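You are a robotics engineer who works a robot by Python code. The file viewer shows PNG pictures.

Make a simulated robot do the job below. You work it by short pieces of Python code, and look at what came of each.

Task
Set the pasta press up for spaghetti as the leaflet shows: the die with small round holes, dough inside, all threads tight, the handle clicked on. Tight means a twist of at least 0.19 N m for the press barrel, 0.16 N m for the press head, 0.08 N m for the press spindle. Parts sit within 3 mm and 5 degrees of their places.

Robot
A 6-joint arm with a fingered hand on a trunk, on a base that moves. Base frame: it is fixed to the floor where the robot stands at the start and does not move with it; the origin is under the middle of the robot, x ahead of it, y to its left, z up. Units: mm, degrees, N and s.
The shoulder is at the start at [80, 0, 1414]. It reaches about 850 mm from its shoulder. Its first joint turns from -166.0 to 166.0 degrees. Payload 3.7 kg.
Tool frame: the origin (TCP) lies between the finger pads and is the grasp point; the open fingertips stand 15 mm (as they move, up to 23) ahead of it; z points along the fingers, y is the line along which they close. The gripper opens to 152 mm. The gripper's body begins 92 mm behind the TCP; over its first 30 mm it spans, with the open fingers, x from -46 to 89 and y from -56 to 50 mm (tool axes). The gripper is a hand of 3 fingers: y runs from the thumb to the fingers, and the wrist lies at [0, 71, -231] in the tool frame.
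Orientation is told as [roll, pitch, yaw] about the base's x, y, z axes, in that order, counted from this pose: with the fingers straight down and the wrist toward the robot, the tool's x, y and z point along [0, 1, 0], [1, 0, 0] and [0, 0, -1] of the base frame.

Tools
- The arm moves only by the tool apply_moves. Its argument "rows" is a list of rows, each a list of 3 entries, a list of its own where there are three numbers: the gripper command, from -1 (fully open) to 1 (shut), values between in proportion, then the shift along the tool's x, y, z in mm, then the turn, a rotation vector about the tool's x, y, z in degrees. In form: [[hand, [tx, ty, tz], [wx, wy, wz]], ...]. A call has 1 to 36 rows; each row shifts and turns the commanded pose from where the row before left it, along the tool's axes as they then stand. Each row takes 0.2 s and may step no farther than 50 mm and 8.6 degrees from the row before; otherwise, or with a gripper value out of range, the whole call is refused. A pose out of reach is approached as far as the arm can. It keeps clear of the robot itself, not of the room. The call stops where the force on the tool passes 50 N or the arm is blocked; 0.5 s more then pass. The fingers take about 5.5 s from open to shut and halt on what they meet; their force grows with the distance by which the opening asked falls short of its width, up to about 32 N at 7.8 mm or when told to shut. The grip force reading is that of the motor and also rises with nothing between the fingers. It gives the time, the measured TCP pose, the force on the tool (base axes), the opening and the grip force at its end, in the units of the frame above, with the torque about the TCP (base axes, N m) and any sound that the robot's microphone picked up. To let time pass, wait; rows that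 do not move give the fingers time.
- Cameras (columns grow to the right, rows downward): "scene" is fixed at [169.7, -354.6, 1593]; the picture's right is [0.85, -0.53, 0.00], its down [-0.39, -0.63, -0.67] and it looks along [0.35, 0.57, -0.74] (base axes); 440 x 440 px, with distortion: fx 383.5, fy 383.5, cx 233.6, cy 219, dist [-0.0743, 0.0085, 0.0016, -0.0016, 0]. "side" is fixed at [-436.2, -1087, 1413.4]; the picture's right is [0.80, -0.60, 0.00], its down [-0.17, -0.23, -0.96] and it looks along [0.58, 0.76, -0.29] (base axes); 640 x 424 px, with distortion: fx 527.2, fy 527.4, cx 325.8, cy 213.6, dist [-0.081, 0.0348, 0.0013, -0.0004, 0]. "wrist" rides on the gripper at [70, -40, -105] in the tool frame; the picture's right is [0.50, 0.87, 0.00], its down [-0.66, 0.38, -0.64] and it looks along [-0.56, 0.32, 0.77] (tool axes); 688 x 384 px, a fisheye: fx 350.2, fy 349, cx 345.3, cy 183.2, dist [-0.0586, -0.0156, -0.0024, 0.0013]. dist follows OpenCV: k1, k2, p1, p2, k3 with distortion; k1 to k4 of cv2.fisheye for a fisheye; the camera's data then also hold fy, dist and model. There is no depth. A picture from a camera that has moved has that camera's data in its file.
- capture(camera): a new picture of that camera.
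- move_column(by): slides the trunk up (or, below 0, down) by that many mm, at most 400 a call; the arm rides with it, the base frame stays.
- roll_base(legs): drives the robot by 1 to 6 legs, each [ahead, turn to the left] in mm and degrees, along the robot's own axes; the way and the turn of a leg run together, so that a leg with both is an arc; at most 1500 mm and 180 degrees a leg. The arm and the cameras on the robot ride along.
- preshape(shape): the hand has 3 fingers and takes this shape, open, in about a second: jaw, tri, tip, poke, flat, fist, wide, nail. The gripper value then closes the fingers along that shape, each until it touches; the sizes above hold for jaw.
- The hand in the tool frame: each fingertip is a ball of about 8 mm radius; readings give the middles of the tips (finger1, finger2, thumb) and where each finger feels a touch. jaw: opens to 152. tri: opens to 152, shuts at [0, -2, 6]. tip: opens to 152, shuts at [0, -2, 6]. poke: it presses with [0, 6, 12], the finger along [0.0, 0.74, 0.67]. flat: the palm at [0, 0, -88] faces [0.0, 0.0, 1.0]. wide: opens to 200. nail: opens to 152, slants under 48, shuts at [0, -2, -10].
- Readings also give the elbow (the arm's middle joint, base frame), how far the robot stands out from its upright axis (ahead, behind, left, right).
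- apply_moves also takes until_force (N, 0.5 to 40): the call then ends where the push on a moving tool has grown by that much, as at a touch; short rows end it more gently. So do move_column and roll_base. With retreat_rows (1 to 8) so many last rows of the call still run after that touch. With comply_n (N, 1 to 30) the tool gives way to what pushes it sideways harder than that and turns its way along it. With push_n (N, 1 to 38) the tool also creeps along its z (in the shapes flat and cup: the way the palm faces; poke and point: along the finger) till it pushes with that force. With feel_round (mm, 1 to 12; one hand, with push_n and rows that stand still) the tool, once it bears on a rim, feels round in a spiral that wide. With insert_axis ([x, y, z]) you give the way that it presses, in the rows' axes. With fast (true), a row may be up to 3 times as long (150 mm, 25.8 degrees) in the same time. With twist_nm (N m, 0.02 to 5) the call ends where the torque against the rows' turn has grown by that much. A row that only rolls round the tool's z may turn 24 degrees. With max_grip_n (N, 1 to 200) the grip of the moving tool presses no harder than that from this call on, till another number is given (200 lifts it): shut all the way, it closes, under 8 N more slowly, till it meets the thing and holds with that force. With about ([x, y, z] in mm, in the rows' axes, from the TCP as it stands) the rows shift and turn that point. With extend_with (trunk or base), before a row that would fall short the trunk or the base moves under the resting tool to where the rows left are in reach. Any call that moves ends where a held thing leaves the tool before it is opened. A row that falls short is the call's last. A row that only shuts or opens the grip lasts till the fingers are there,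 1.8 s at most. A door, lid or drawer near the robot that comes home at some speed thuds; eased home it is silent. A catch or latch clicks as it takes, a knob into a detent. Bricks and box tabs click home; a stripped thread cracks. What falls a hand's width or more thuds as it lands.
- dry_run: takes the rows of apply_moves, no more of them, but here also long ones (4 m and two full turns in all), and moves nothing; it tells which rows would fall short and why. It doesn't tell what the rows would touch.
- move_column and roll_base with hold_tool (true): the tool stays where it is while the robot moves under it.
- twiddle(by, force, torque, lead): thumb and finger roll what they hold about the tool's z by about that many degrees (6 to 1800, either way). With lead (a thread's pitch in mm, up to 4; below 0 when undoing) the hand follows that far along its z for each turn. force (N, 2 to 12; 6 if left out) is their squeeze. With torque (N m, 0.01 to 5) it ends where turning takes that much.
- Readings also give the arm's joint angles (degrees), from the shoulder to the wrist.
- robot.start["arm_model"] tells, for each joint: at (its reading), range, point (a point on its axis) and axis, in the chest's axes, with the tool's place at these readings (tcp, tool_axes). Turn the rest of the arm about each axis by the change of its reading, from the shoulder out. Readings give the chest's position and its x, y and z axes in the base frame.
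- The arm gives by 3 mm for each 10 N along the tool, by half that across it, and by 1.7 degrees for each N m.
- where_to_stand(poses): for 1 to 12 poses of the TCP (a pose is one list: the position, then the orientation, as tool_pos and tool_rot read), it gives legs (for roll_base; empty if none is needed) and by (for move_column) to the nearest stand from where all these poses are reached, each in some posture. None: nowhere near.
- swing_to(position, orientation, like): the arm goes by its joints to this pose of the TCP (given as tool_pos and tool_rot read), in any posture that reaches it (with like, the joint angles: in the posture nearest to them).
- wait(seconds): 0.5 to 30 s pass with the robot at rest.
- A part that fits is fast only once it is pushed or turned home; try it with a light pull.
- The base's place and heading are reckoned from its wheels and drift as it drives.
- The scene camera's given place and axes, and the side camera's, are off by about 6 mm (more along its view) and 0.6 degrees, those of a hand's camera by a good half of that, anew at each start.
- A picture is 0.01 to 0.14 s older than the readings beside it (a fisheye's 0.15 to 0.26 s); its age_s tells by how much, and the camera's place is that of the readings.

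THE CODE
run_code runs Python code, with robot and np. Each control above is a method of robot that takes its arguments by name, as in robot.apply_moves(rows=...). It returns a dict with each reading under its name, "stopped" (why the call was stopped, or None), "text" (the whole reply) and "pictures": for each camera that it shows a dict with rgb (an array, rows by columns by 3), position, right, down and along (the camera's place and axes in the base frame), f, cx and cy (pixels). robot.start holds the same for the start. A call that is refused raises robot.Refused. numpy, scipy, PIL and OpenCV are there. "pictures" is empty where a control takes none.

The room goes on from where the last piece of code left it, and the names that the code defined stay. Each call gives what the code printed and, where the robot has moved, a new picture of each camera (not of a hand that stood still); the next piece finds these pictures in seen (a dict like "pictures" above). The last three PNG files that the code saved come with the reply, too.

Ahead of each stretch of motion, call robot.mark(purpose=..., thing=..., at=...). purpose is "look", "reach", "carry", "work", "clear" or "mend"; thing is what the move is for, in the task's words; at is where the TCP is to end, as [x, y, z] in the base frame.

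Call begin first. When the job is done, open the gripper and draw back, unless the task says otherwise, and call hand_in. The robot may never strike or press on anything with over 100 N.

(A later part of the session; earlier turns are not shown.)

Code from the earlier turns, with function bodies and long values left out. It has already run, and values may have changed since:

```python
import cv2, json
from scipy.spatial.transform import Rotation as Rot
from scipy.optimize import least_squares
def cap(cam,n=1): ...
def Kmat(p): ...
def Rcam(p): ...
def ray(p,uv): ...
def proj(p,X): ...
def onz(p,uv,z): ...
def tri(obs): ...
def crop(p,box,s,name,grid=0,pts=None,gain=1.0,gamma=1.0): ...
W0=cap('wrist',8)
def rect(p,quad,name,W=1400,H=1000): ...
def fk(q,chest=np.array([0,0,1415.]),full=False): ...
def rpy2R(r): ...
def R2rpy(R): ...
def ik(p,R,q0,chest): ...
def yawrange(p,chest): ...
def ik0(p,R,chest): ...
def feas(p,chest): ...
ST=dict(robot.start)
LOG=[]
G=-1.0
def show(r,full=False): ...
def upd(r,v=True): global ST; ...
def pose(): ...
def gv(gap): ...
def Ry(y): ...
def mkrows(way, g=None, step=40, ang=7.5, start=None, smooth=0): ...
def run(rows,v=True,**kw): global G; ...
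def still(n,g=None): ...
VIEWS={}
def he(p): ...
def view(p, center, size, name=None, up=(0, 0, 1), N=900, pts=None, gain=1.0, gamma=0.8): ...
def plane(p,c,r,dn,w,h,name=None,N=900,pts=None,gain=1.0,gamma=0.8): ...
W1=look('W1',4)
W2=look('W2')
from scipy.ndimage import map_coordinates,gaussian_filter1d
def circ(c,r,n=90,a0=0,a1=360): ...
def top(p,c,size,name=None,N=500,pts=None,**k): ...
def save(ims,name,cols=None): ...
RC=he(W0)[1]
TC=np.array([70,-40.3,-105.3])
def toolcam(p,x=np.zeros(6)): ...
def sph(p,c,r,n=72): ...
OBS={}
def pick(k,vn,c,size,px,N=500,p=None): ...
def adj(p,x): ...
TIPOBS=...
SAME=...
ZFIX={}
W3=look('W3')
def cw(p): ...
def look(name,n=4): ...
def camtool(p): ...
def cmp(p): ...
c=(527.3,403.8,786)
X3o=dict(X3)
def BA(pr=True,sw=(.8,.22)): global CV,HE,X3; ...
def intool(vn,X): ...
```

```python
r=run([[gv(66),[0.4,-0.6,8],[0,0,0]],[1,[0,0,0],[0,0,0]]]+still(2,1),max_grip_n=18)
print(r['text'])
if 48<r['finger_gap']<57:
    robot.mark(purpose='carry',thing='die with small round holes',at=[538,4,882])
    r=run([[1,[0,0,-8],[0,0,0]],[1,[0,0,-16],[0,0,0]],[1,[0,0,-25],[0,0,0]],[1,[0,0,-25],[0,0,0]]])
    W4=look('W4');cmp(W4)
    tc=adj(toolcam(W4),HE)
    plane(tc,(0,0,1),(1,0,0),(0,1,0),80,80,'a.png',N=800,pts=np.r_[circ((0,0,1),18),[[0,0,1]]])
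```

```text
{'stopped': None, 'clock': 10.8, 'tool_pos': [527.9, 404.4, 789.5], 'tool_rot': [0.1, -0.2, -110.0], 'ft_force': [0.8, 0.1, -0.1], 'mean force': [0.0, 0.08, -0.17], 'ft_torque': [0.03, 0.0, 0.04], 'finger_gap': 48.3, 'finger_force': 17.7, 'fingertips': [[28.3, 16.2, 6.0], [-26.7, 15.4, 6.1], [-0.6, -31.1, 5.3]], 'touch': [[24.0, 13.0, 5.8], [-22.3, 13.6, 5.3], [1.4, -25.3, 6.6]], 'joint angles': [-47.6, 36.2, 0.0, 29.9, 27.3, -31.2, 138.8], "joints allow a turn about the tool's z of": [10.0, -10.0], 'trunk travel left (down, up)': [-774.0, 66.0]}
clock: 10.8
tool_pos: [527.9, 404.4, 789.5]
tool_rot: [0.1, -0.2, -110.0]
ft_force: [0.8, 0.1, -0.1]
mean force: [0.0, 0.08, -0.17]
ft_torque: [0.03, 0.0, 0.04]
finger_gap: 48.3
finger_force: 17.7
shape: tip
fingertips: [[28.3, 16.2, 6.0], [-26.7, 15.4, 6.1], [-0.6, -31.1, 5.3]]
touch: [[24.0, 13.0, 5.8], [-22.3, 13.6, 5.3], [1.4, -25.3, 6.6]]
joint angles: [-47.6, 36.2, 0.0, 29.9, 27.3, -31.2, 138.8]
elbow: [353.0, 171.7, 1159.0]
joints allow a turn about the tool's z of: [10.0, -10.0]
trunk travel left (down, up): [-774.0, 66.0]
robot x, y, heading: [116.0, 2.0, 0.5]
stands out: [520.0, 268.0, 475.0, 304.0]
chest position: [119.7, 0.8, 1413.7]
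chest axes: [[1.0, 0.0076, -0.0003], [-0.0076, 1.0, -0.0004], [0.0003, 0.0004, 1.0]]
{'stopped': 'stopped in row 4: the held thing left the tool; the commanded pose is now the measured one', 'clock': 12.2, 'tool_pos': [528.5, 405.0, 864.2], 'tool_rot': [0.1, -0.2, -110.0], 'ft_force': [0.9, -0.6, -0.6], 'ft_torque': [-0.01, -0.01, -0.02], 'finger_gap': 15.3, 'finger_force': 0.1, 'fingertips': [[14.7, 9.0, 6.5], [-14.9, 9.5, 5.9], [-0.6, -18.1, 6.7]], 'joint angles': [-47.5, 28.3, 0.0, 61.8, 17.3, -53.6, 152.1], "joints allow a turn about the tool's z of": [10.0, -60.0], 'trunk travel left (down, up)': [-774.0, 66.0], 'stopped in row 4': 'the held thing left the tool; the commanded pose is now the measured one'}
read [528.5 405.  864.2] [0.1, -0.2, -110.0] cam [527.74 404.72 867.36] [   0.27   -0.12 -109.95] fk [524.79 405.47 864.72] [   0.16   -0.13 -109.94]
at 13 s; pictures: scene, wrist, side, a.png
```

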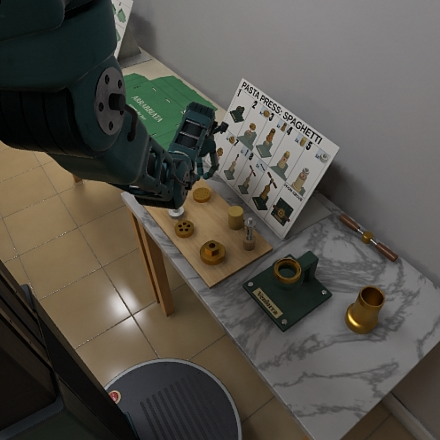

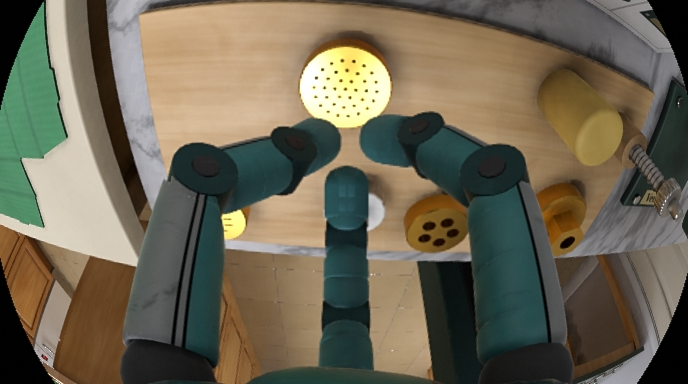

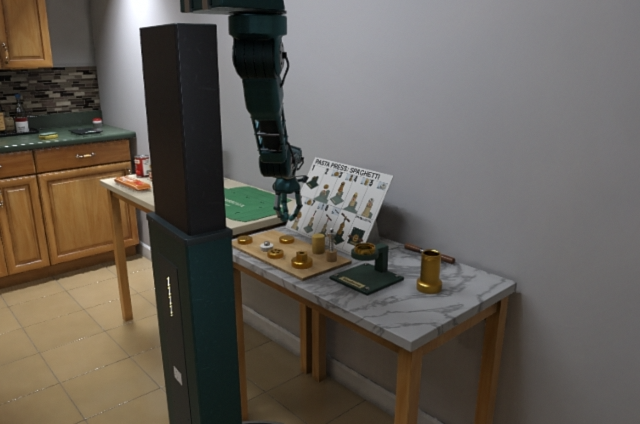

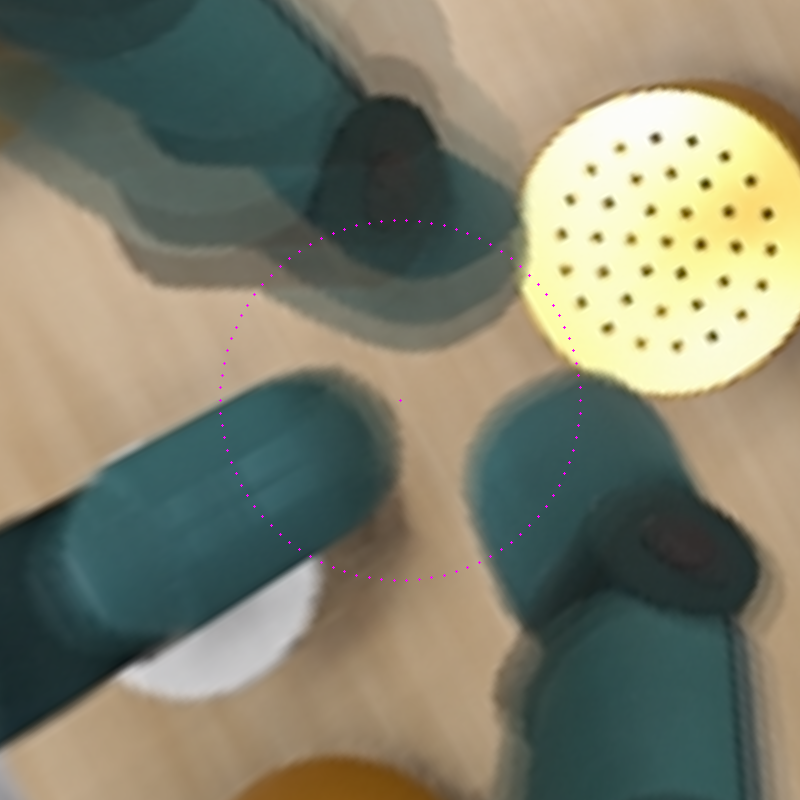

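```python
W4=look('W4');cmp(W4)
c=X3['dieS'].copy()
save([top(cw(p),c,80,pts=circ(c,26)) for p in(W2,W3,W4)],'a.png',3)
X3o=dict(X3)
save([top(cw(W4),X3[k],80,N=400) for k in('die5','boardFR','dough','boardFL','head','scrFL')],'b.png',3)
D1=cap('side',6)
crop(D1,(255,190,315,250),14,'c.png',5,gamma=.7)
```

```text
read [528.5 405.  864.2] [0.1, -0.2, -110.0] cam [527.74 404.72 867.36] [   0.27   -0.12 -109.95] fk [524.79 405.47 864.72] [   0.16   -0.13 -109.94]
at 13 s; pictures: a.png, b.png, c.png
```

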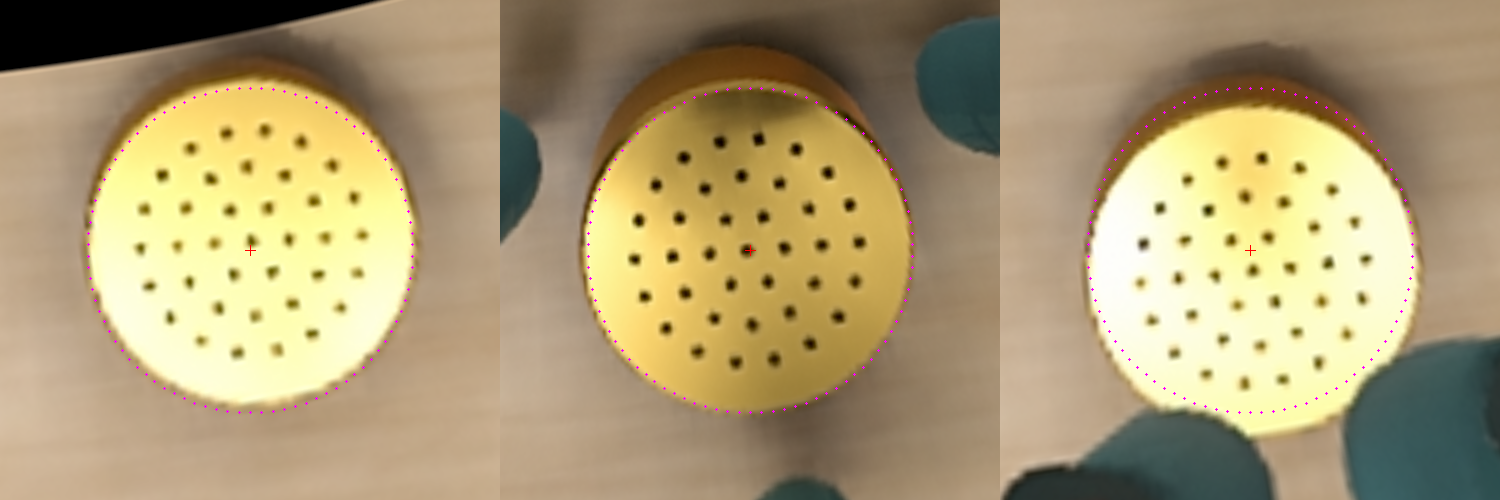

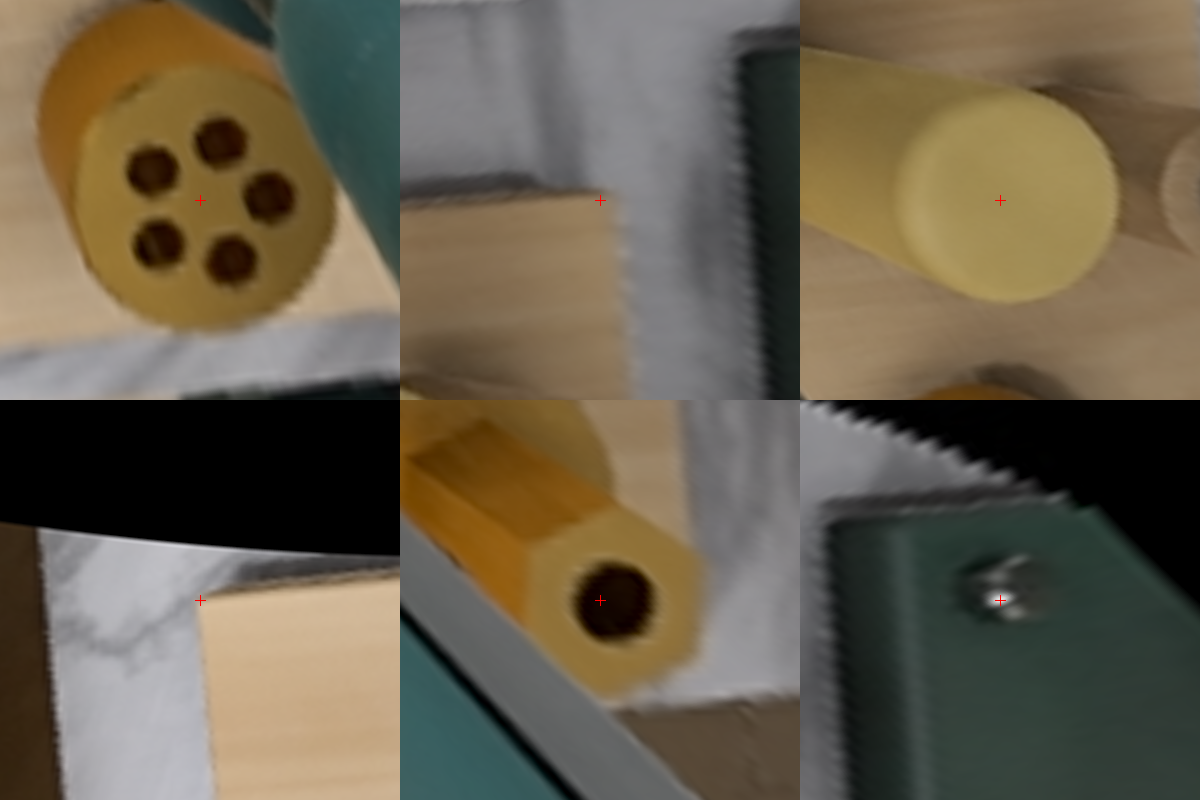

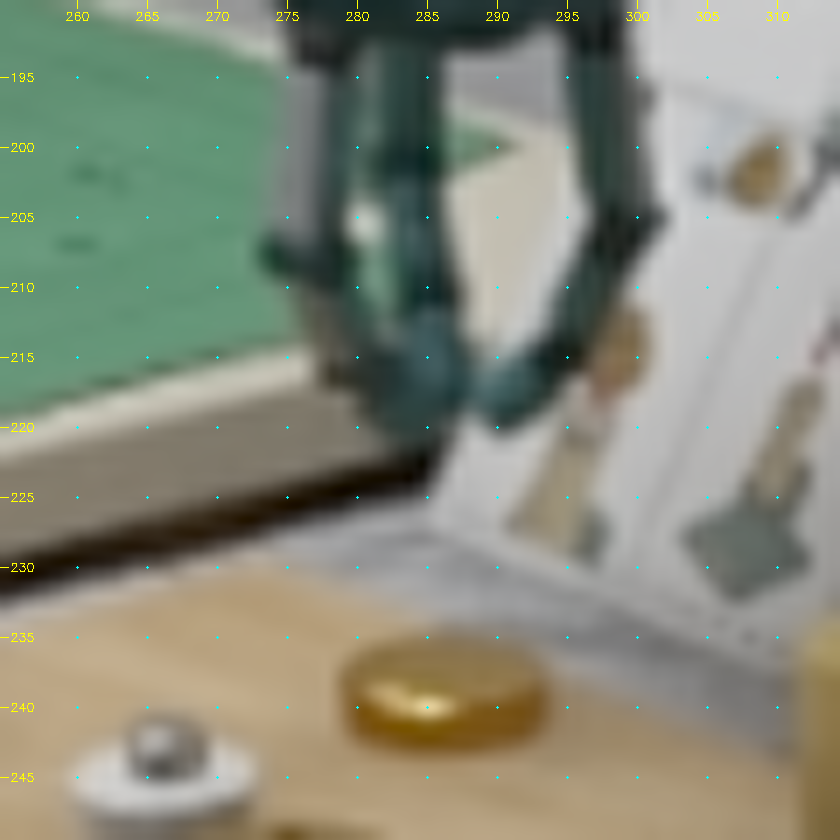

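```python
robot.mark(purpose='mend',thing='die with small round holes',at=[524,404.5,784])
r=run([[gv(66),[0,0,0],[0,0,0]]])
rows=mkrows([((524,404.8,794),Ry(-110),18)],g=gv(66),start=(np.array([528.2,404.9,865.3]),pose()[1]))
if r['finger_gap']<58: rows=still(2)+rows
r=run(rows)
r=run([[G,[0,0,2],[0,0,0]]]*8+[[G,[0,0,-2],[0,0,0]]],until_force=2.5,retreat_rows=1)
print(r['text'])
W5=look('W5');cmp(W5)
tc=adj(toolcam(W5),HE)
plane(tc,(0,0,-2),(1,0,0),(0,1,0),80,80,'a.png',N=800,pts=np.r_[circ((0,0,-2),18),[[0,0,-2]]])
```

```text
{'stopped': None, 'clock': 14.0, 'tool_pos': [528.3, 405.1, 864.5], 'tool_rot': [0.1, -0.2, -110.0], 'ft_force': [0.6, 0.0, -0.1], 'mean force': [0.08, -0.23, 0.23], 'ft_torque': [0.02, -0.01, 0.02], 'finger_gap': 65.8, 'finger_force': 0.1, 'fingertips': [[36.4, 20.8, 6.3], [-35.8, 20.6, 6.4], [0.0, -40.7, 6.7]], 'joint angles': [-47.5, 28.4, 0.0, 61.9, 17.2, -53.7, 152.2], "joints allow a turn about the tool's z of": [10.0, -60.0], 'trunk travel left (down, up)': [-774.0, 66.0]}
{'stopped': None, 'clock': 15.7, 'tool_pos': [524.6, 405.0, 792.6], 'tool_rot': [0.1, -0.3, -110.0], 'ft_force': [0.3, -0.7, -0.8], 'ft_torque': [0.02, -0.08, 0.0], 'finger_gap': 65.8, 'finger_force': 0.0, 'fingertips': [[36.4, 20.8, 6.3], [-35.8, 20.6, 6.4], [0.0, -40.7, 6.7]], 'joint angles': [-47.8, 34.6, 0.0, 33.7, 25.6, -33.1, 141.0], "joints allow a turn about the tool's z of": [10.0, -20.0], 'trunk travel left (down, up)': [-774.0, 66.0]}
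{'stopped': None, 'clock': 17.6, 'tool_pos': [524.1, 404.4, 788.8], 'tool_rot': [0.1, -0.2, -110.0], 'ft_force': [0.7, -0.6, -0.1], 'ft_torque': [0.0, -0.02, 0.01], 'finger_gap': 66.1, 'finger_force': 0.1, 'fingertips': [[36.4, 20.8, 6.3], [-35.8, 20.6, 6.4], [0.0, -40.7, 6.7]], 'joint angles': [-47.8, 35.0, 0.0, 32.2, 26.3, -32.0, 140.1], "joints allow a turn about the tool's z of": [10.0, -10.0], 'a touch in row 5; it went on from row 9': '', 'trunk travel left (down, up)': [-774.0, 66.0]}
clock: 17.6
tool_pos: [524.1, 404.4, 788.8]
tool_rot: [0.1, -0.2, -110.0]
ft_force: [0.7, -0.6, -0.1]
ft_torque: [0.0, -0.02, 0.01]
finger_gap: 66.1
finger_force: 0.1
shape: tip
fingertips: [[36.4, 20.8, 6.3], [-35.8, 20.6, 6.4], [0.0, -40.7, 6.7]]
joint angles: [-47.8, 35.0, 0.0, 32.2, 26.3, -32.0, 140.1]
elbow: [346.9, 168.2, 1154.3]
joints allow a turn about the tool's z of: [10.0, -10.0]
a touch in row 5; it went on from row 9
trunk travel left (down, up): [-774.0, 66.0]
robot x, y, heading: [116.0, 2.0, 0.5]
stands out: [516.0, 268.0, 478.0, 304.0]
chest position: [119.4, 0.5, 1413.7]
chest axes: [[1.0, 0.0076, -0.0001], [-0.0076, 1.0, -0.0002], [0.0001, 0.0002, 1.0]]
read [524.1 404.4 788.8] [0.1, -0.2, -110.0] cam [524.6  404.13 790.34] [   0.2     0.01 -109.98] fk [522.07 405.5  790.14] [   0.25   -0.05 -110.01]
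at 18 s; pictures: scene, wrist, side, a.png
```

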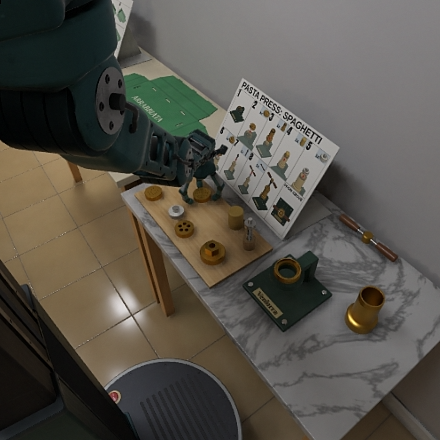

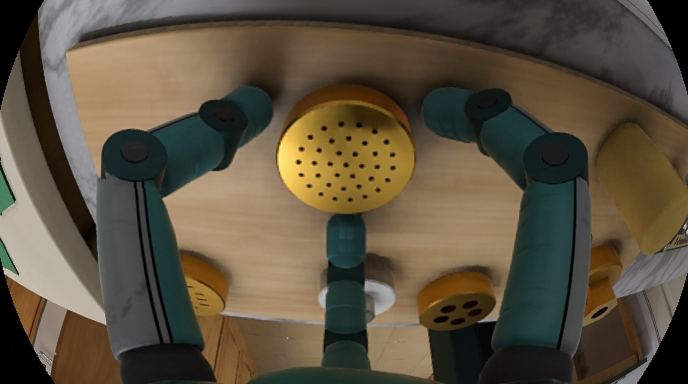

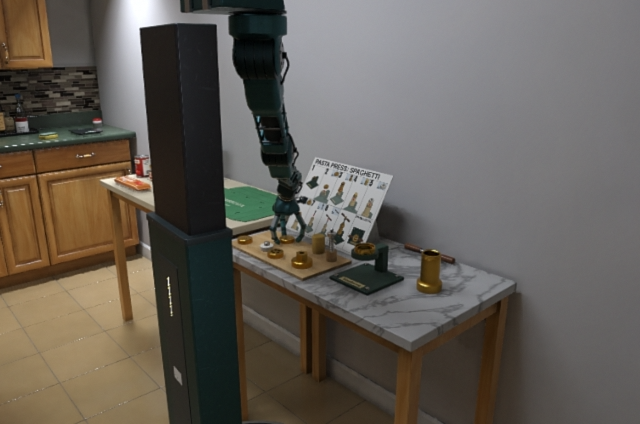

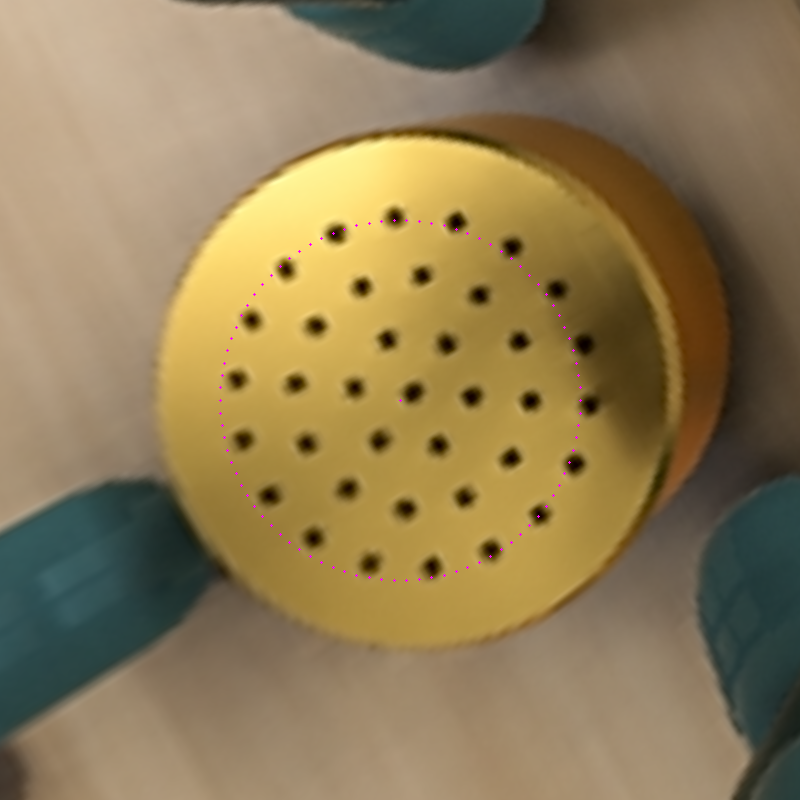

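```python
r=run([[gv(62),[0,0,1.2],[0,0,0]],[1,[0,0,0],[0,0,0]]]+still(3,1),max_grip_n=30)
W6=look('W6');cmp(W6)
r=run([[1,[0,0,-2],[0,0,0]]]*2+still(4))
W7=look('W7');cmp(W7)
def tv(p,z,size=80,N=600,rad=(18,),c=(0,0)):
    tc=adj(toolcam(p),HE);return plane(tc,(0,0,z),(1,0,0),(0,1,0),size,size,None,N=N,pts=np.vstack([circ((c[0],c[1],z),r_) for r_ in rad]+[[[c[0],c[1],z]]]))
save([tv(W6,-1),tv(W7,-1)],'a.png')
save([crop(p,(150,40,540,290),3,None,gamma=.8) for p in(W6,W7)],'b.png',1)
```

```text
{'stopped': None, 'clock': 19.7, 'tool_pos': [523.3, 403.5, 788.8], 'tool_rot': [0.1, -0.3, -110.0], 'ft_force': [-0.7, 0.5, -0.6], 'mean force': [-0.26, -0.11, -0.27], 'ft_torque': [0.03, -0.02, -0.04], 'finger_gap': 49.5, 'finger_force': 29.5, 'fingertips': [[27.4, 16.6, 5.8], [-26.0, 15.3, 4.6], [1.0, -31.4, 5.4]], 'touch': [[23.6, 13.4, 5.2], [-21.9, 13.5, 5.0], [1.7, -27.3, 6.0]], 'joint angles': [-47.8, 35.3, 0.0, 31.0, 26.9, -31.3, 139.4], "joints allow a turn about the tool's z of": [10.0, -10.0], 'trunk travel left (down, up)': [-774.0, 66.0]}
read [523.3 403.5 788.8] [0.1, -0.3, -110.0] cam [524.93 404.13 788.61] [   0.27   -0.05 -109.8 ] fk [521.22 404.57 787.6 ] [   0.2    -0.15 -110.  ]
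{'stopped': None, 'clock': 21.0, 'tool_pos': [524.3, 402.9, 790.8], 'tool_rot': [0.1, -0.3, -110.0], 'ft_force': [-0.8, 0.8, -2.5], 'mean force': [-0.16, 0.03, -2.4], 'ft_torque': [-0.01, 0.02, 0.01], 'finger_gap': 49.5, 'finger_force': 29.9, 'fingertips': [[27.4, 16.6, 5.8], [-26.0, 15.3, 4.6], [1.0, -31.4, 5.4]], 'touch': [[24.5, 12.8, 5.2], [-22.1, 12.8, 5.5], [0.7, -27.6, 5.3]], 'joint angles': [-47.7, 34.3, 0.0, 34.2, 25.5, -33.3, 141.1], "joints allow a turn about the tool's z of": [10.0, -20.0], 'trunk travel left (down, up)': [-774.0, 66.0]}
read [524.3 402.9 790.8] [0.1, -0.3, -110.0] cam [524.58 404.65 791.14] [   0.29   -0.13 -109.91] fk [522.01 404.55 792.41] [   0.15   -0.13 -110.05]
at 21 s; pictures: scene, wrist, side, a.png, b.png
```

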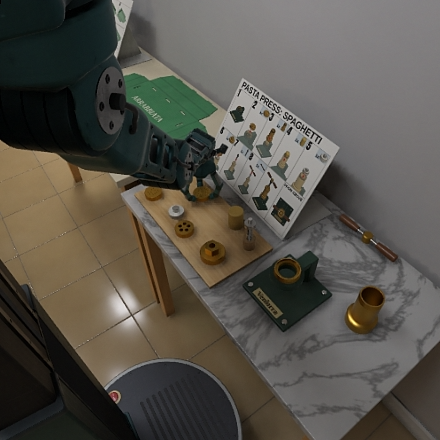

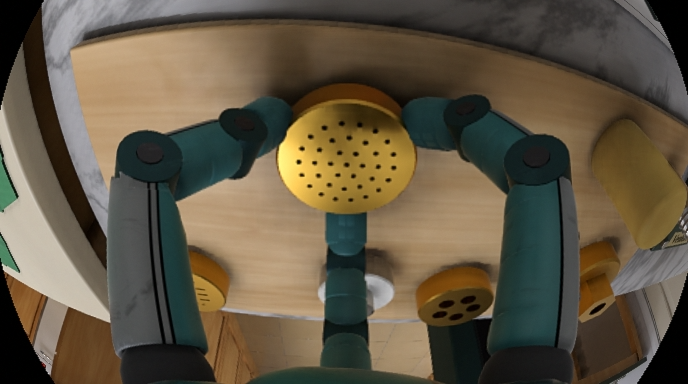

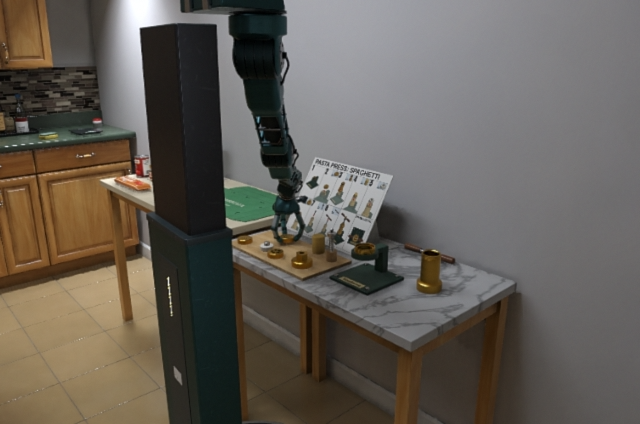

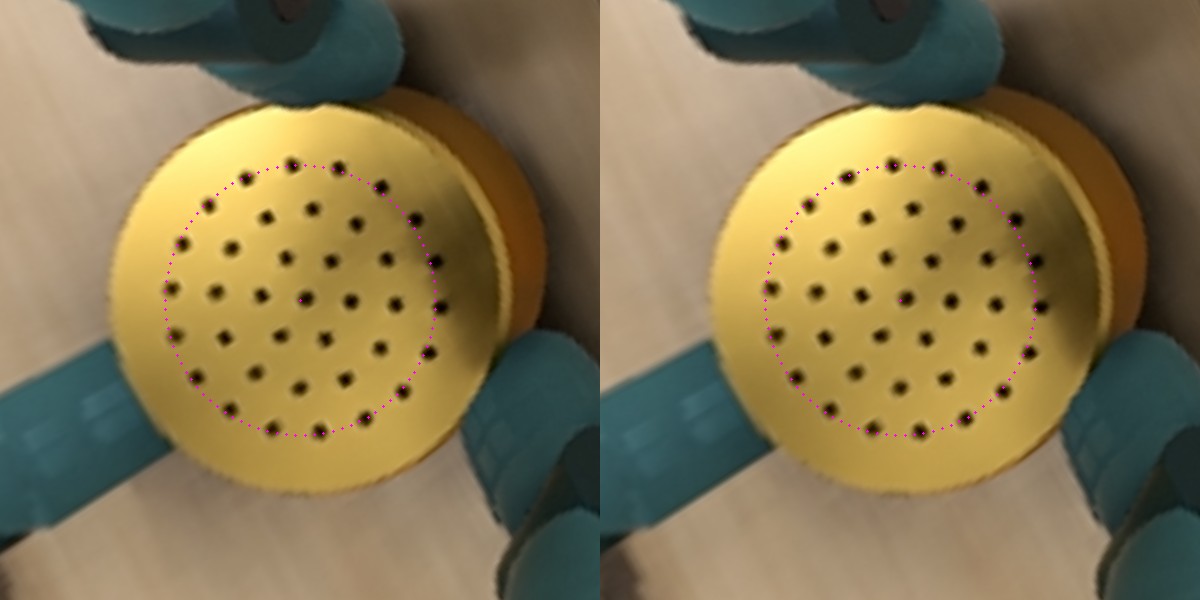

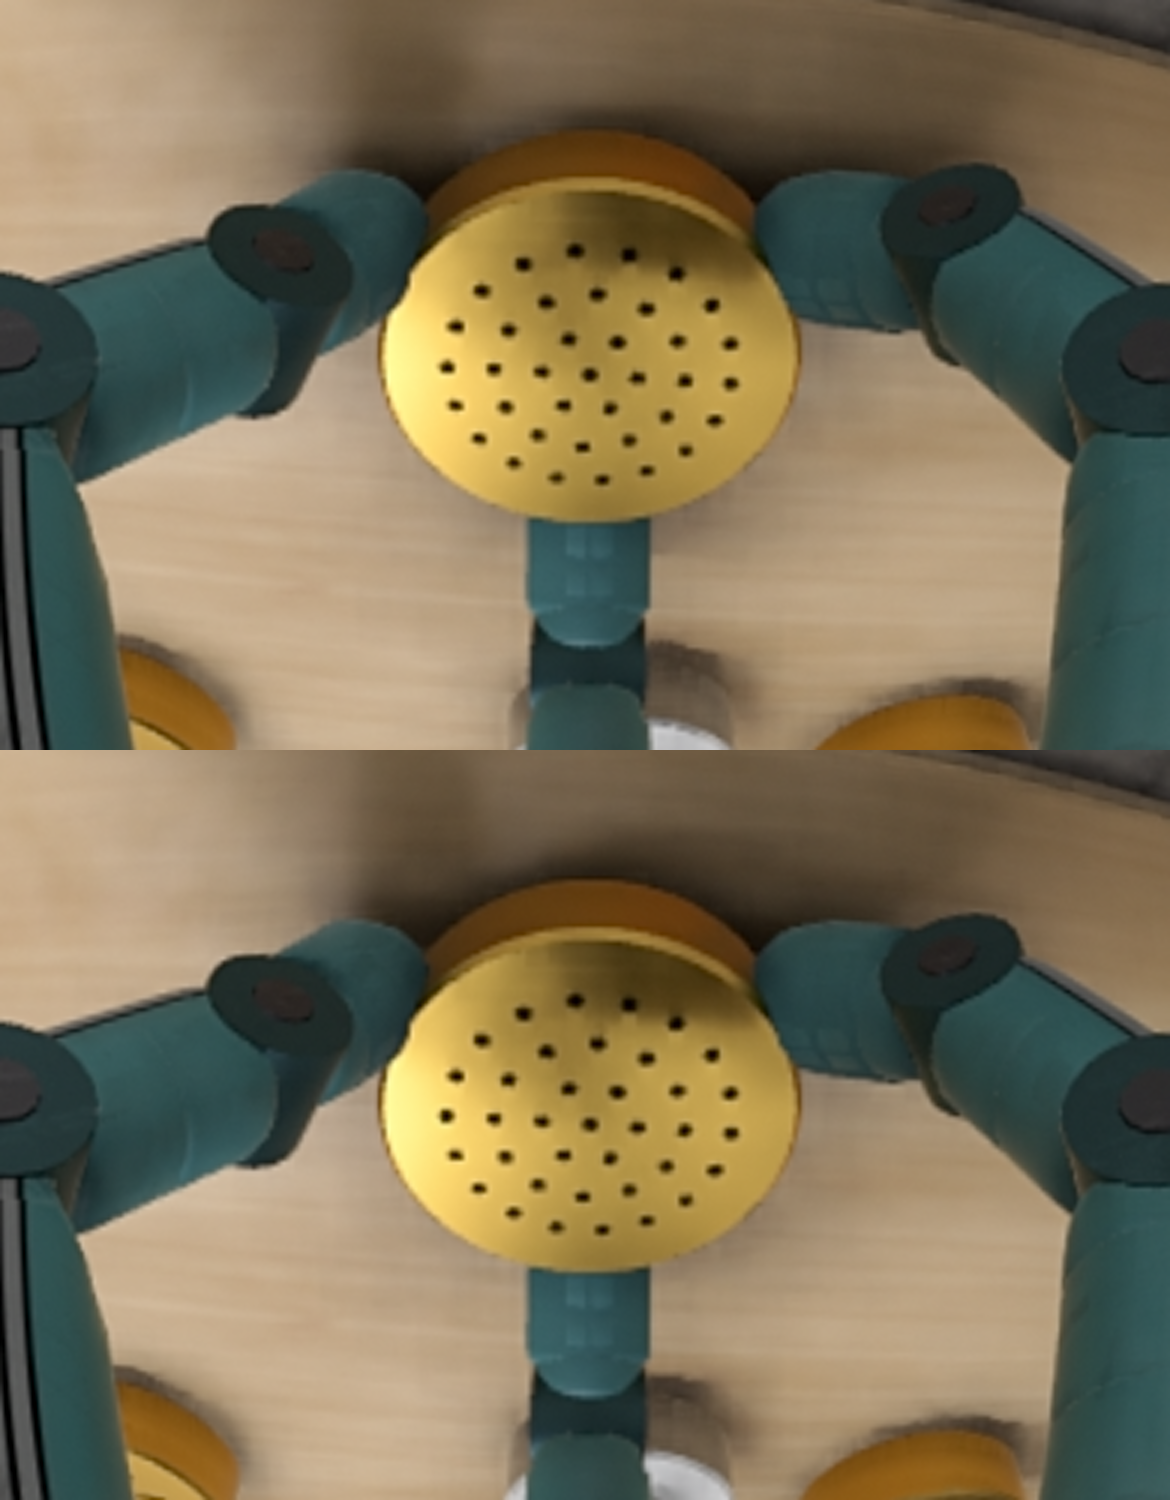

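```python
def path(way,vmax=24,acc=4,ang=6,g=None,start=None,blend=30):
    # smooth path through way=[(pos,R or None),...]; eased in and out
    p,R=pose() if start is None else start;g=G if g is None else g
    Ps=[p];Rs=[R]
    for w in way: Ps.append(np.array(w[0],float));Rs.append(w[1] if w[1] is not None else Rs[-1])
    D=[];
    for i in range(len(Ps)-1):
        a=Rot.from_matrix(R.T@Rs[i]).as_rotvec();b=Rot.from_matrix(R.T@Rs[i+1]).as_rotvec()
        n=max(1,int(max(np.linalg.norm(Ps[i+1]-Ps[i]),np.degrees(np.linalg.norm(b-a))/ang*vmax)))
        for j in range(n): D.append(np.r_[Ps[i]+(Ps[i+1]-Ps[i])*j/n,a+(b-a)*j/n])
    D.append(np.r_[Ps[-1],b]);D=np.array(D)
    if len(way)>1 and blend:
        k=min(len(D)-1,3*blend);E=np.vstack([2*D[0]-D[k:0:-1],D,2*D[-1]-D[-2:-k-2:-1]]);D=gaussian_filter1d(E,blend/2,axis=0,mode='nearest')[k:len(E)-k]
        D[0]=np.r_[p,0,0,0];D[-1]=np.r_[Ps[-1],b]
    d=np.diff(D,axis=0);s=np.r_[0,np.cumsum(np.maximum(np.linalg.norm(d[:,:3],axis=1),np.degrees(np.linalg.norm(d[:,3:],axis=1))/ang*vmax))]
    n=1
    while True:
        v=np.array([min(vmax,acc*(i+1),acc*(n-i)) for i in range(n)],float)
        if v.sum()>=s[-1]: break
        n+=1
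    t=np.r_[0,np.cumsum(v)]/v.sum()*s[-1];Q=np.array([np.interp(t,s,D[:,j]) for j in range(6)]).T
    RR=[R@Rot.from_rotvec(q[3:]).as_matrix() for q in Q]
    return [[float(g),(RR[i].T@(Q[i+1,:3]-Q[i,:3])).tolist(),np.degrees(Rot.from_matrix(RR[i].T@RR[i+1]).as_rotvec()).tolist()] for i in range(n)]
def slip(a,b,box):
    x0,y0,x1,y1=box;f=lambda p:(lambda g:g-cv2.GaussianBlur(g,(0,0),3))(cv2.cvtColor(np.float32(p['rgb']),cv2.COLOR_RGB2GRAY))[y0:y1,x0:x1]
    return np.round(cv2.phaseCorrelate(f(a),f(b))[0],2)
robot.mark(purpose='carry',thing='die with small round holes',at=[538,4,882])
r=run(path([((524,400,820),None)],acc=3))
W8=look('W8');s=slip(W7,W8,(295,115,400,205));print(s)
rows=path([((515,390,915),Ry(-111)),((505,170,930),Ry(-116)),((530,30,935),Ry(-120))],vmax=22,acc=3)
print(len(rows),robot.dry_run(rows=rows)['text'])
if r['stopped'] is None and np.abs(s).max()<.4:
    r=run(rows);W9=look('W9');cmp(W9);print(slip(W7,W9,(295,115,400,205)))
    crop(W9,(0,0,688,384),2,'b.png',gamma=0.8)
```

```text
{'stopped': None, 'clock': 22.7, 'tool_pos': [524.2, 401.6, 821.7], 'tool_rot': [0.1, -0.3, -110.0], 'ft_force': [0.0, -0.3, -2.7], 'ft_torque': [0.01, 0.04, 0.01], 'finger_gap': 49.5, 'finger_force': 30.4, 'fingertips': [[27.4, 16.6, 5.8], [-26.0, 15.3, 4.6], [1.0, -31.4, 5.4]], 'touch': [[24.2, 12.7, 5.5], [-22.3, 12.9, 4.7], [1.5, -26.9, 6.1]], 'joint angles': [-47.6, 29.5, 0.0, 50.2, 20.1, -43.7, 147.9], "joints allow a turn about the tool's z of": [10.0, -40.0], 'trunk travel left (down, up)': [-774.0, 66.0]}
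[-0.04  0.06]
27 every row is in reach
fingertips at the last pose, as now bent (base frame): [[546.0, 0.0, 927.0], [500.0, 28.0, 928.0], [546.0, 56.0, 927.0]]
{'stopped': None, 'clock': 28.6, 'tool_pos': [528.1, 27.7, 933.2], 'tool_rot': [0.0, 0.1, -120.1], 'ft_force': [-0.5, 0.4, -3.5], 'ft_torque': [-0.02, 0.02, 0.02], 'finger_gap': 49.5, 'finger_force': 30.2, 'fingertips': [[28.5, 15.4, 4.4], [-26.0, 15.3, 4.6], [1.0, -31.4, 5.4]], 'touch': [[23.7, 13.3, 5.7], [-21.5, 12.3, 5.4], [0.6, -27.2, 5.8]], 'joint angles': [7.2, 2.2, 0.0, 115.3, 36.8, -97.3, 124.9], "joints allow a turn about the tool's z of": [40.0, -30.0], 'trunk travel left (down, up)': [-774.0, 66.0]}
read [528.1  27.7 933.2] [0.0, 0.1, -120.1] cam [529.3   29.05 934.07] [  -0.06    0.28 -120.11] fk [525.59  29.97 933.76] [  -0.16    0.26 -120.08]
[-0.27  0.13]
at 29 s; pictures: scene, wrist, side, b.png
```

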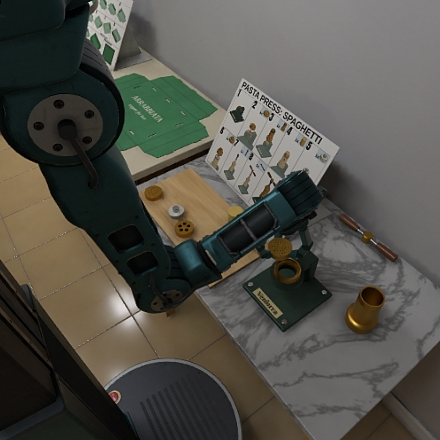

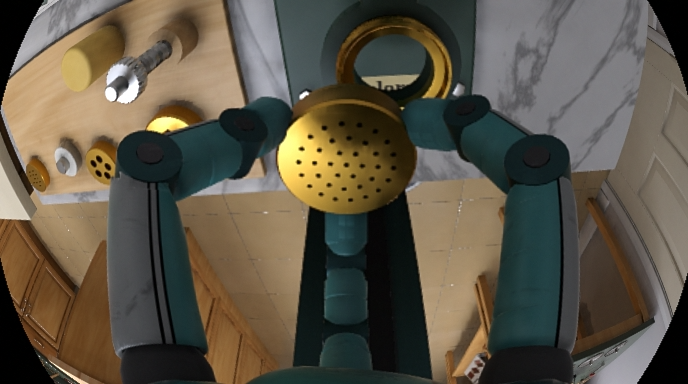

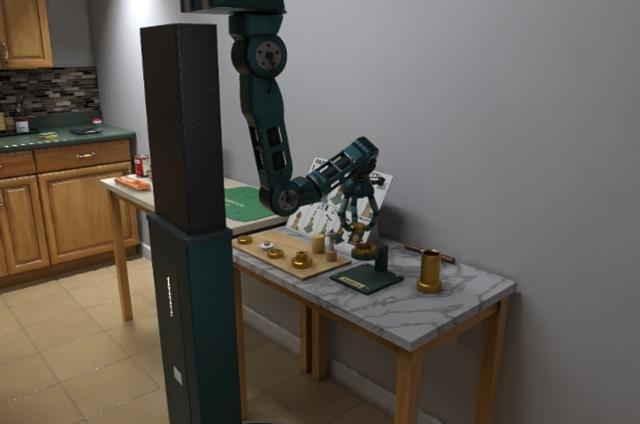

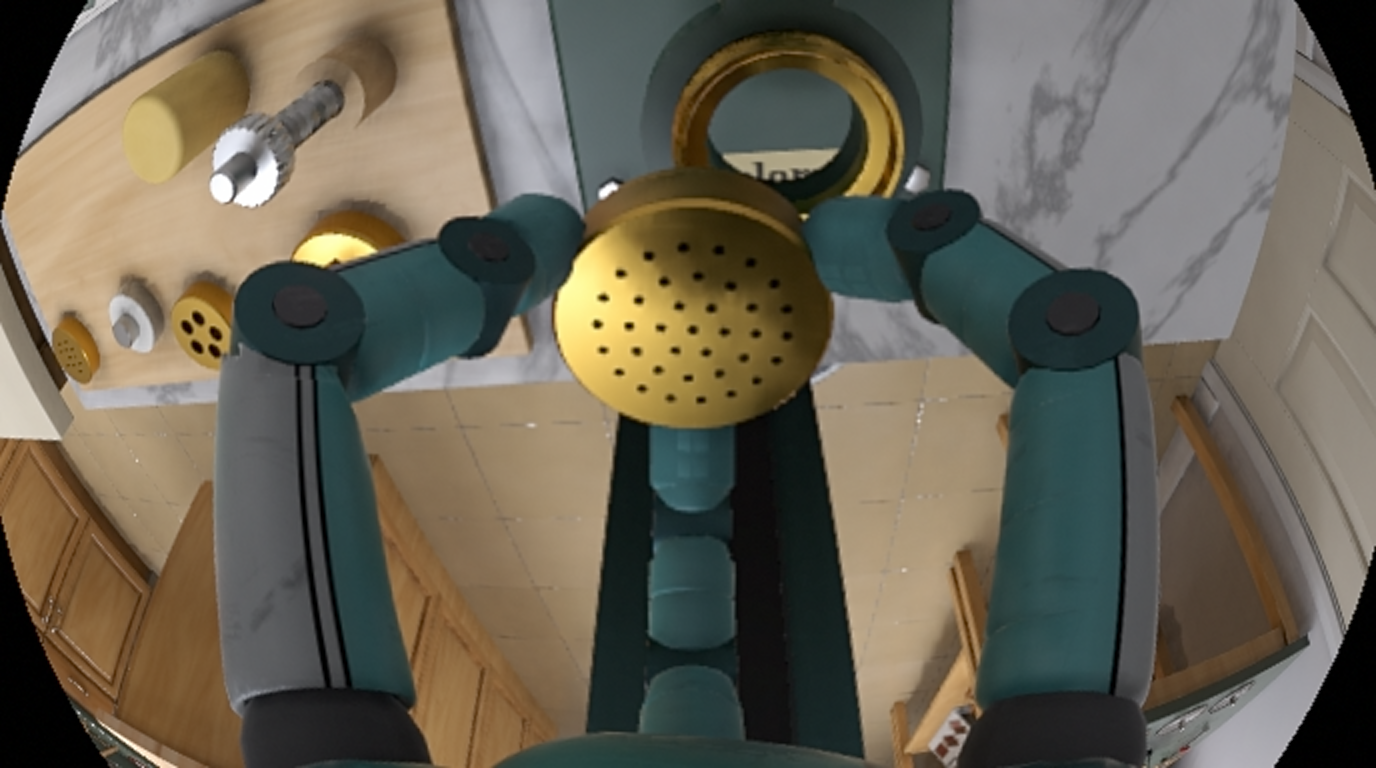

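```python
X3o=dict(X3)
KK=['scrNL','scrNR','boardNR','dough','spTop','dieL','boardFL','boardNL']
save([top(cw(W9),X3[k],80,N=400) for k in KK],'a.png',4)
c=np.array([538.5,4,868.])
top(cw(W9),c,100,'b.png',N=1000,pts=np.r_[circ(c,31),circ(c,27)],gamma=.65)
view(cw(W9),(538,165,835),140,'c.png',N=900)
```

```text
at 29 s; pictures: a.png, b.png, c.png
```

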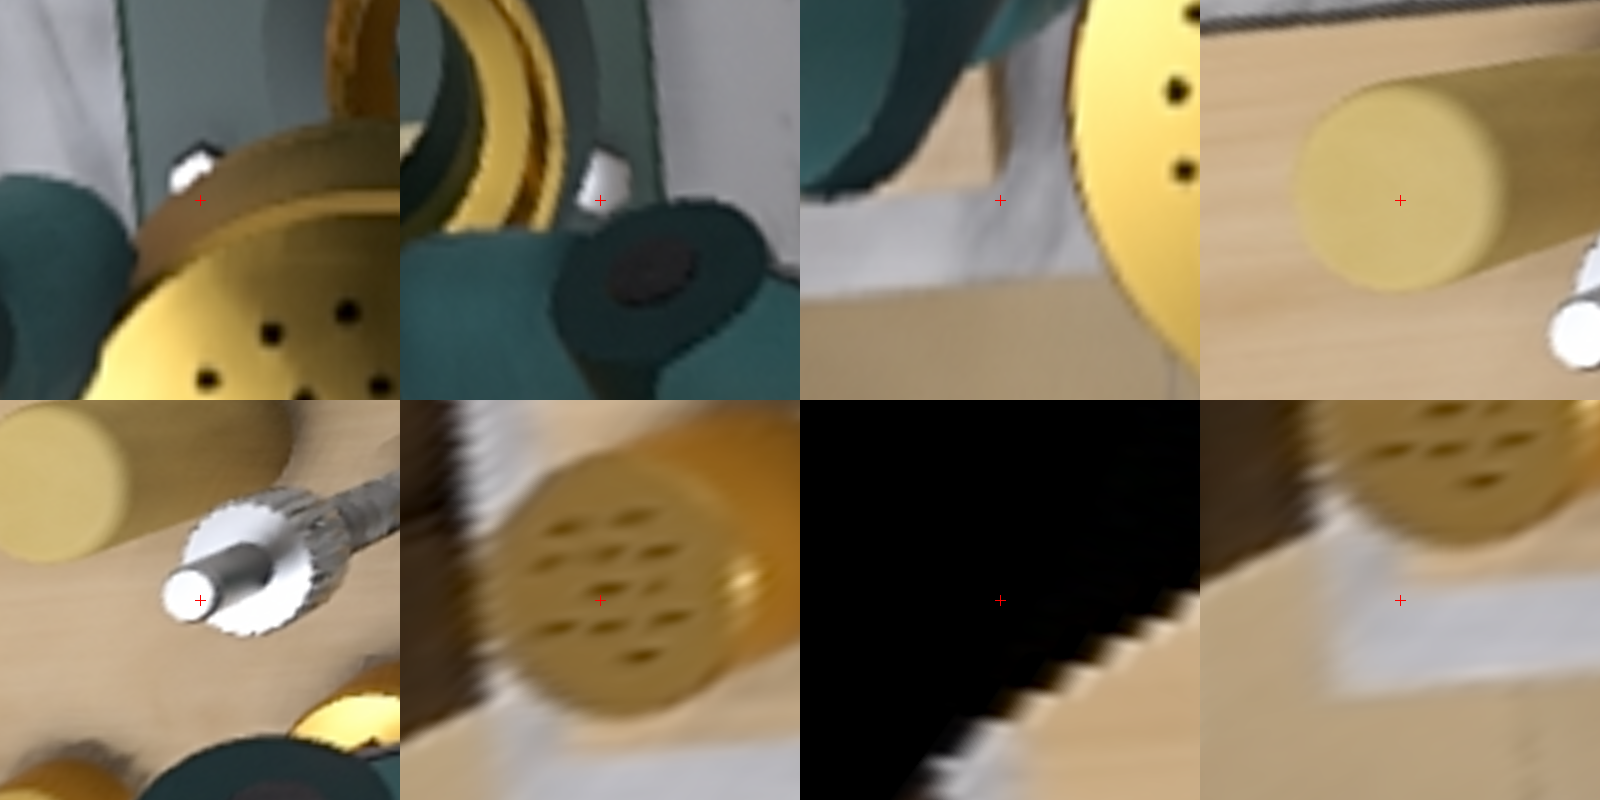

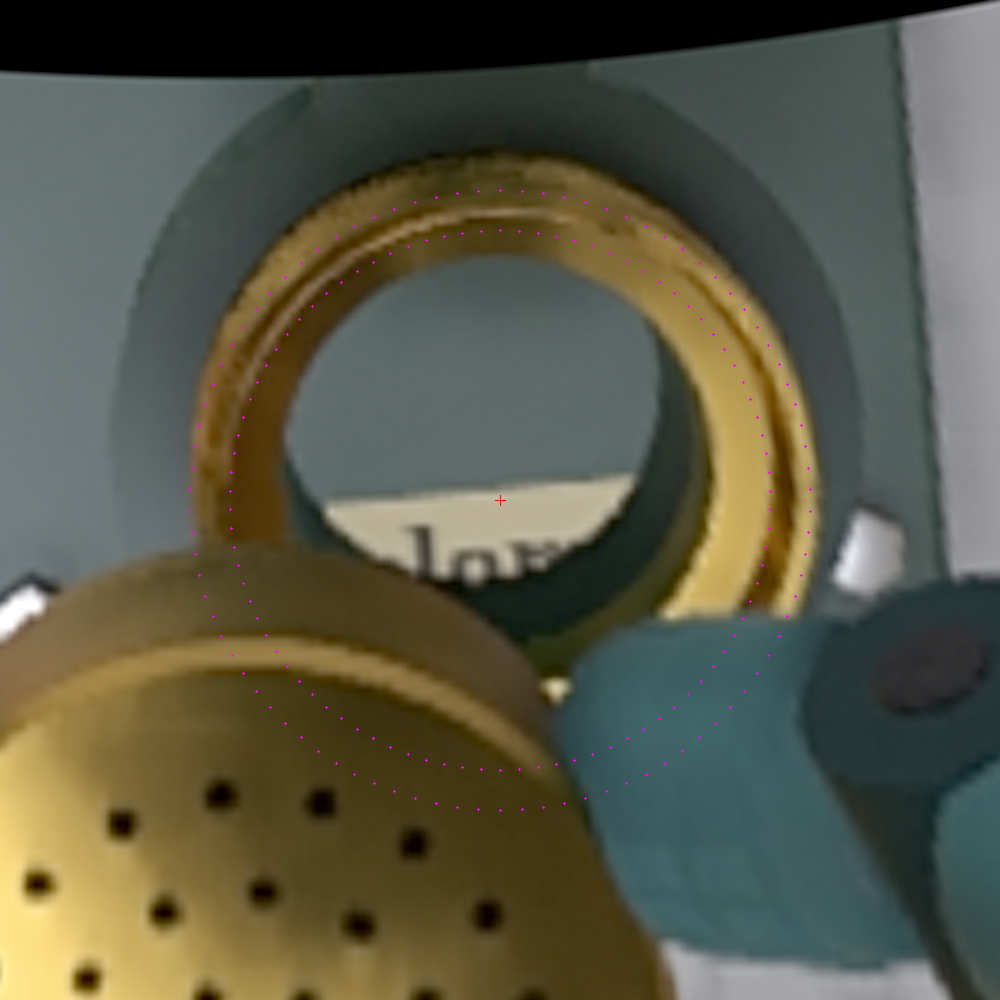

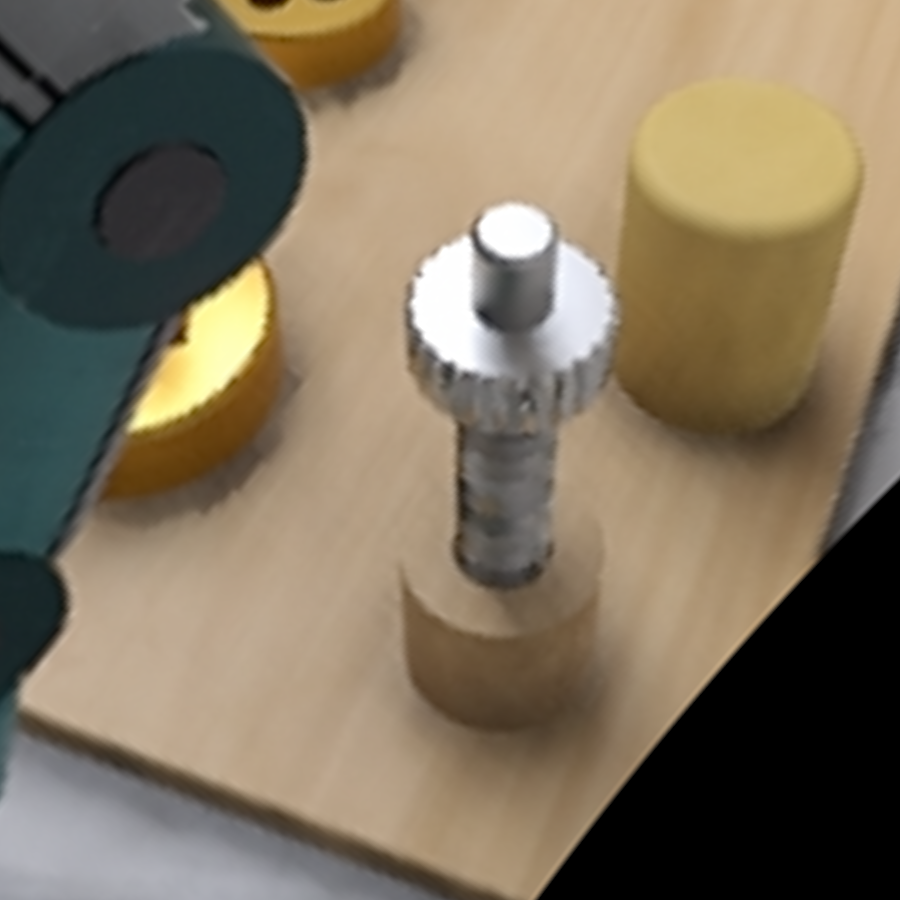

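```python
for k,px in {'scrNR':(206,179),'boardNR':(196,181),'dough':(196,187),'spTop':(190,196),'dieL':(205,188),'boardNL':(200,192)}.items(): pick(k,'W9',X3o[k],80,px,400,p=cw(W9))
pick('ring','W9',c,100,(507,497),1000,p=cw(W9))
OBS.pop(('boardFL','D'))
ZFIX['boardFL']=772.5
BA()
```

```text
cost 56.000436673373294 HE [-0.57  0.74  0.36 -0.06  0.16 -0.41]
D [ 0.39 -3.53 -3.05 -0.37  0.2  -0.1 ]
S [  2.41  -1.19 -11.18  -0.06  -0.15  -0.4 ]
W0 [-0.34 -1.44  0.65  0.01 -0.01 -0.05]
W1 [ 0.4  -0.02  0.88  0.06  0.1   0.07]
W2 [-1.5   1.35 -1.33  0.01  0.46 -0.55]
W3 [ 1.01 -0.34  0.17 -0.07 -0.23  0.01]
W9 [-0.03  0.19  0.6  -0.27 -0.07  0.07]
barrelTop [ 653.19 -153.97  873.57] {'D': 0.0, 'S': 0.0}
boardFL [557.73 546.77 772.33] {'S': 0.6, 'W0': 0.2, 'W1': 0.7, 'W3': 0.4}
boardFR [596.96 131.03 772.13] {'D': 0.2, 'S': 0.6, 'W0': 0.5, 'W1': 0.3, 'W2': 0.1}
boardNL [350.73 528.2  771.9 ] {'D': 0.8, 'S': 0.9, 'W2': 0.3, 'W9': 0.3}
boardNR [389.59 111.42 772.03] {'D': 0.5, 'S': 0.2, 'W0': 0.4, 'W1': 0.3, 'W9': 0.2}
dh1 [526.21 422.59 789.47] {'W2': 0.0, 'W3': 0.0}
dh2 [528.82 386.97 789.46] {'W2': 0.1, 'W3': 0.0}
dh3 [545.35 402.95 789.52] {'W2': 0.2, 'W3': 0.1}
dh4 [509.72 406.66 789.41] {'W2': 0.2, 'W3': 0.1}
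die5 [417.73 309.08 789.7 ] {'D': 0.2, 'S': 0.4, 'W0': 0.2, 'W1': 0.2, 'W2': 0.2, 'W3': 0.0}
dieL [401.54 488.09 789.48] {'D': 0.1, 'S': 0.3, 'W0': 0.3, 'W2': 0.5, 'W3': 0.6, 'W9': 0.2}
dieS [527.39 404.78 789.18] {'D': 0.1, 'S': 0.4, 'W0': 0.5, 'W1': 0.4, 'W2': 0.3, 'W3': 0.0}
dough [552.09 252.69 831.44] {'D': 0.4, 'S': 0.3, 'W0': 0.4, 'W1': 0.4, 'W2': 0.4, 'W3': 0.3, 'W9': 0.2}
hL [836.86 120.4  774.22] {'D': 0.1, 'S': 0.1}
hR [857.41 -75.49 774.21] {'D': 0.1, 'S': 0.1}
head [443.92 193.77 814.26] {'D': 0.4, 'S': 0.4, 'W0': 0.1, 'W1': 0.3, 'W3': 0.3}
leafBL [618.84 559.02 769.43] {'D': 0.0, 'S': 0.0}
leafTL [ 771.1   570.12 1025.59] {'D': 0.2, 'S': 0.1}
leafTR [ 790.26  149.68 1025.57] {'D': 0.1, 'S': 0.0}
piston [426.7  379.74 800.28] {'D': 0.3, 'S': 0.5, 'W0': 0.4, 'W1': 0.5, 'W2': 0.1}
postA [626.87  25.92 855.91] {'D': 0.7, 'S': 0.4}
postB [628.76  -3.77 855.93] {'D': 0.2, 'S': 0.2}
ring [538.96   4.01 871.89] {'D': 0.3, 'S': 0.2, 'W9': 0.1}
scrFL [610.33  76.05 776.84] {'W1': 0.3, 'W2': 0.2}
scrFR [622.97 -52.31 776.88] {'D': 0.1, 'S': 0.1}
scrNL [479.28  63.47 776.94] {'D': 0.4, 'S': 0.2, 'W0': 0.0, 'W1': 0.4, 'W2': 0.2}
scrNR [491.18 -65.85 776.87] {'D': 0.1, 'S': 0.4, 'W2': 0.6, 'W9': 0.3}
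spTop [543.7  169.68 882.08] {'D': 0.2, 'S': 0.4, 'W1': 0.4, 'W9': 0.2}
at 29 s; pictures: none, as the robot has not moved
```

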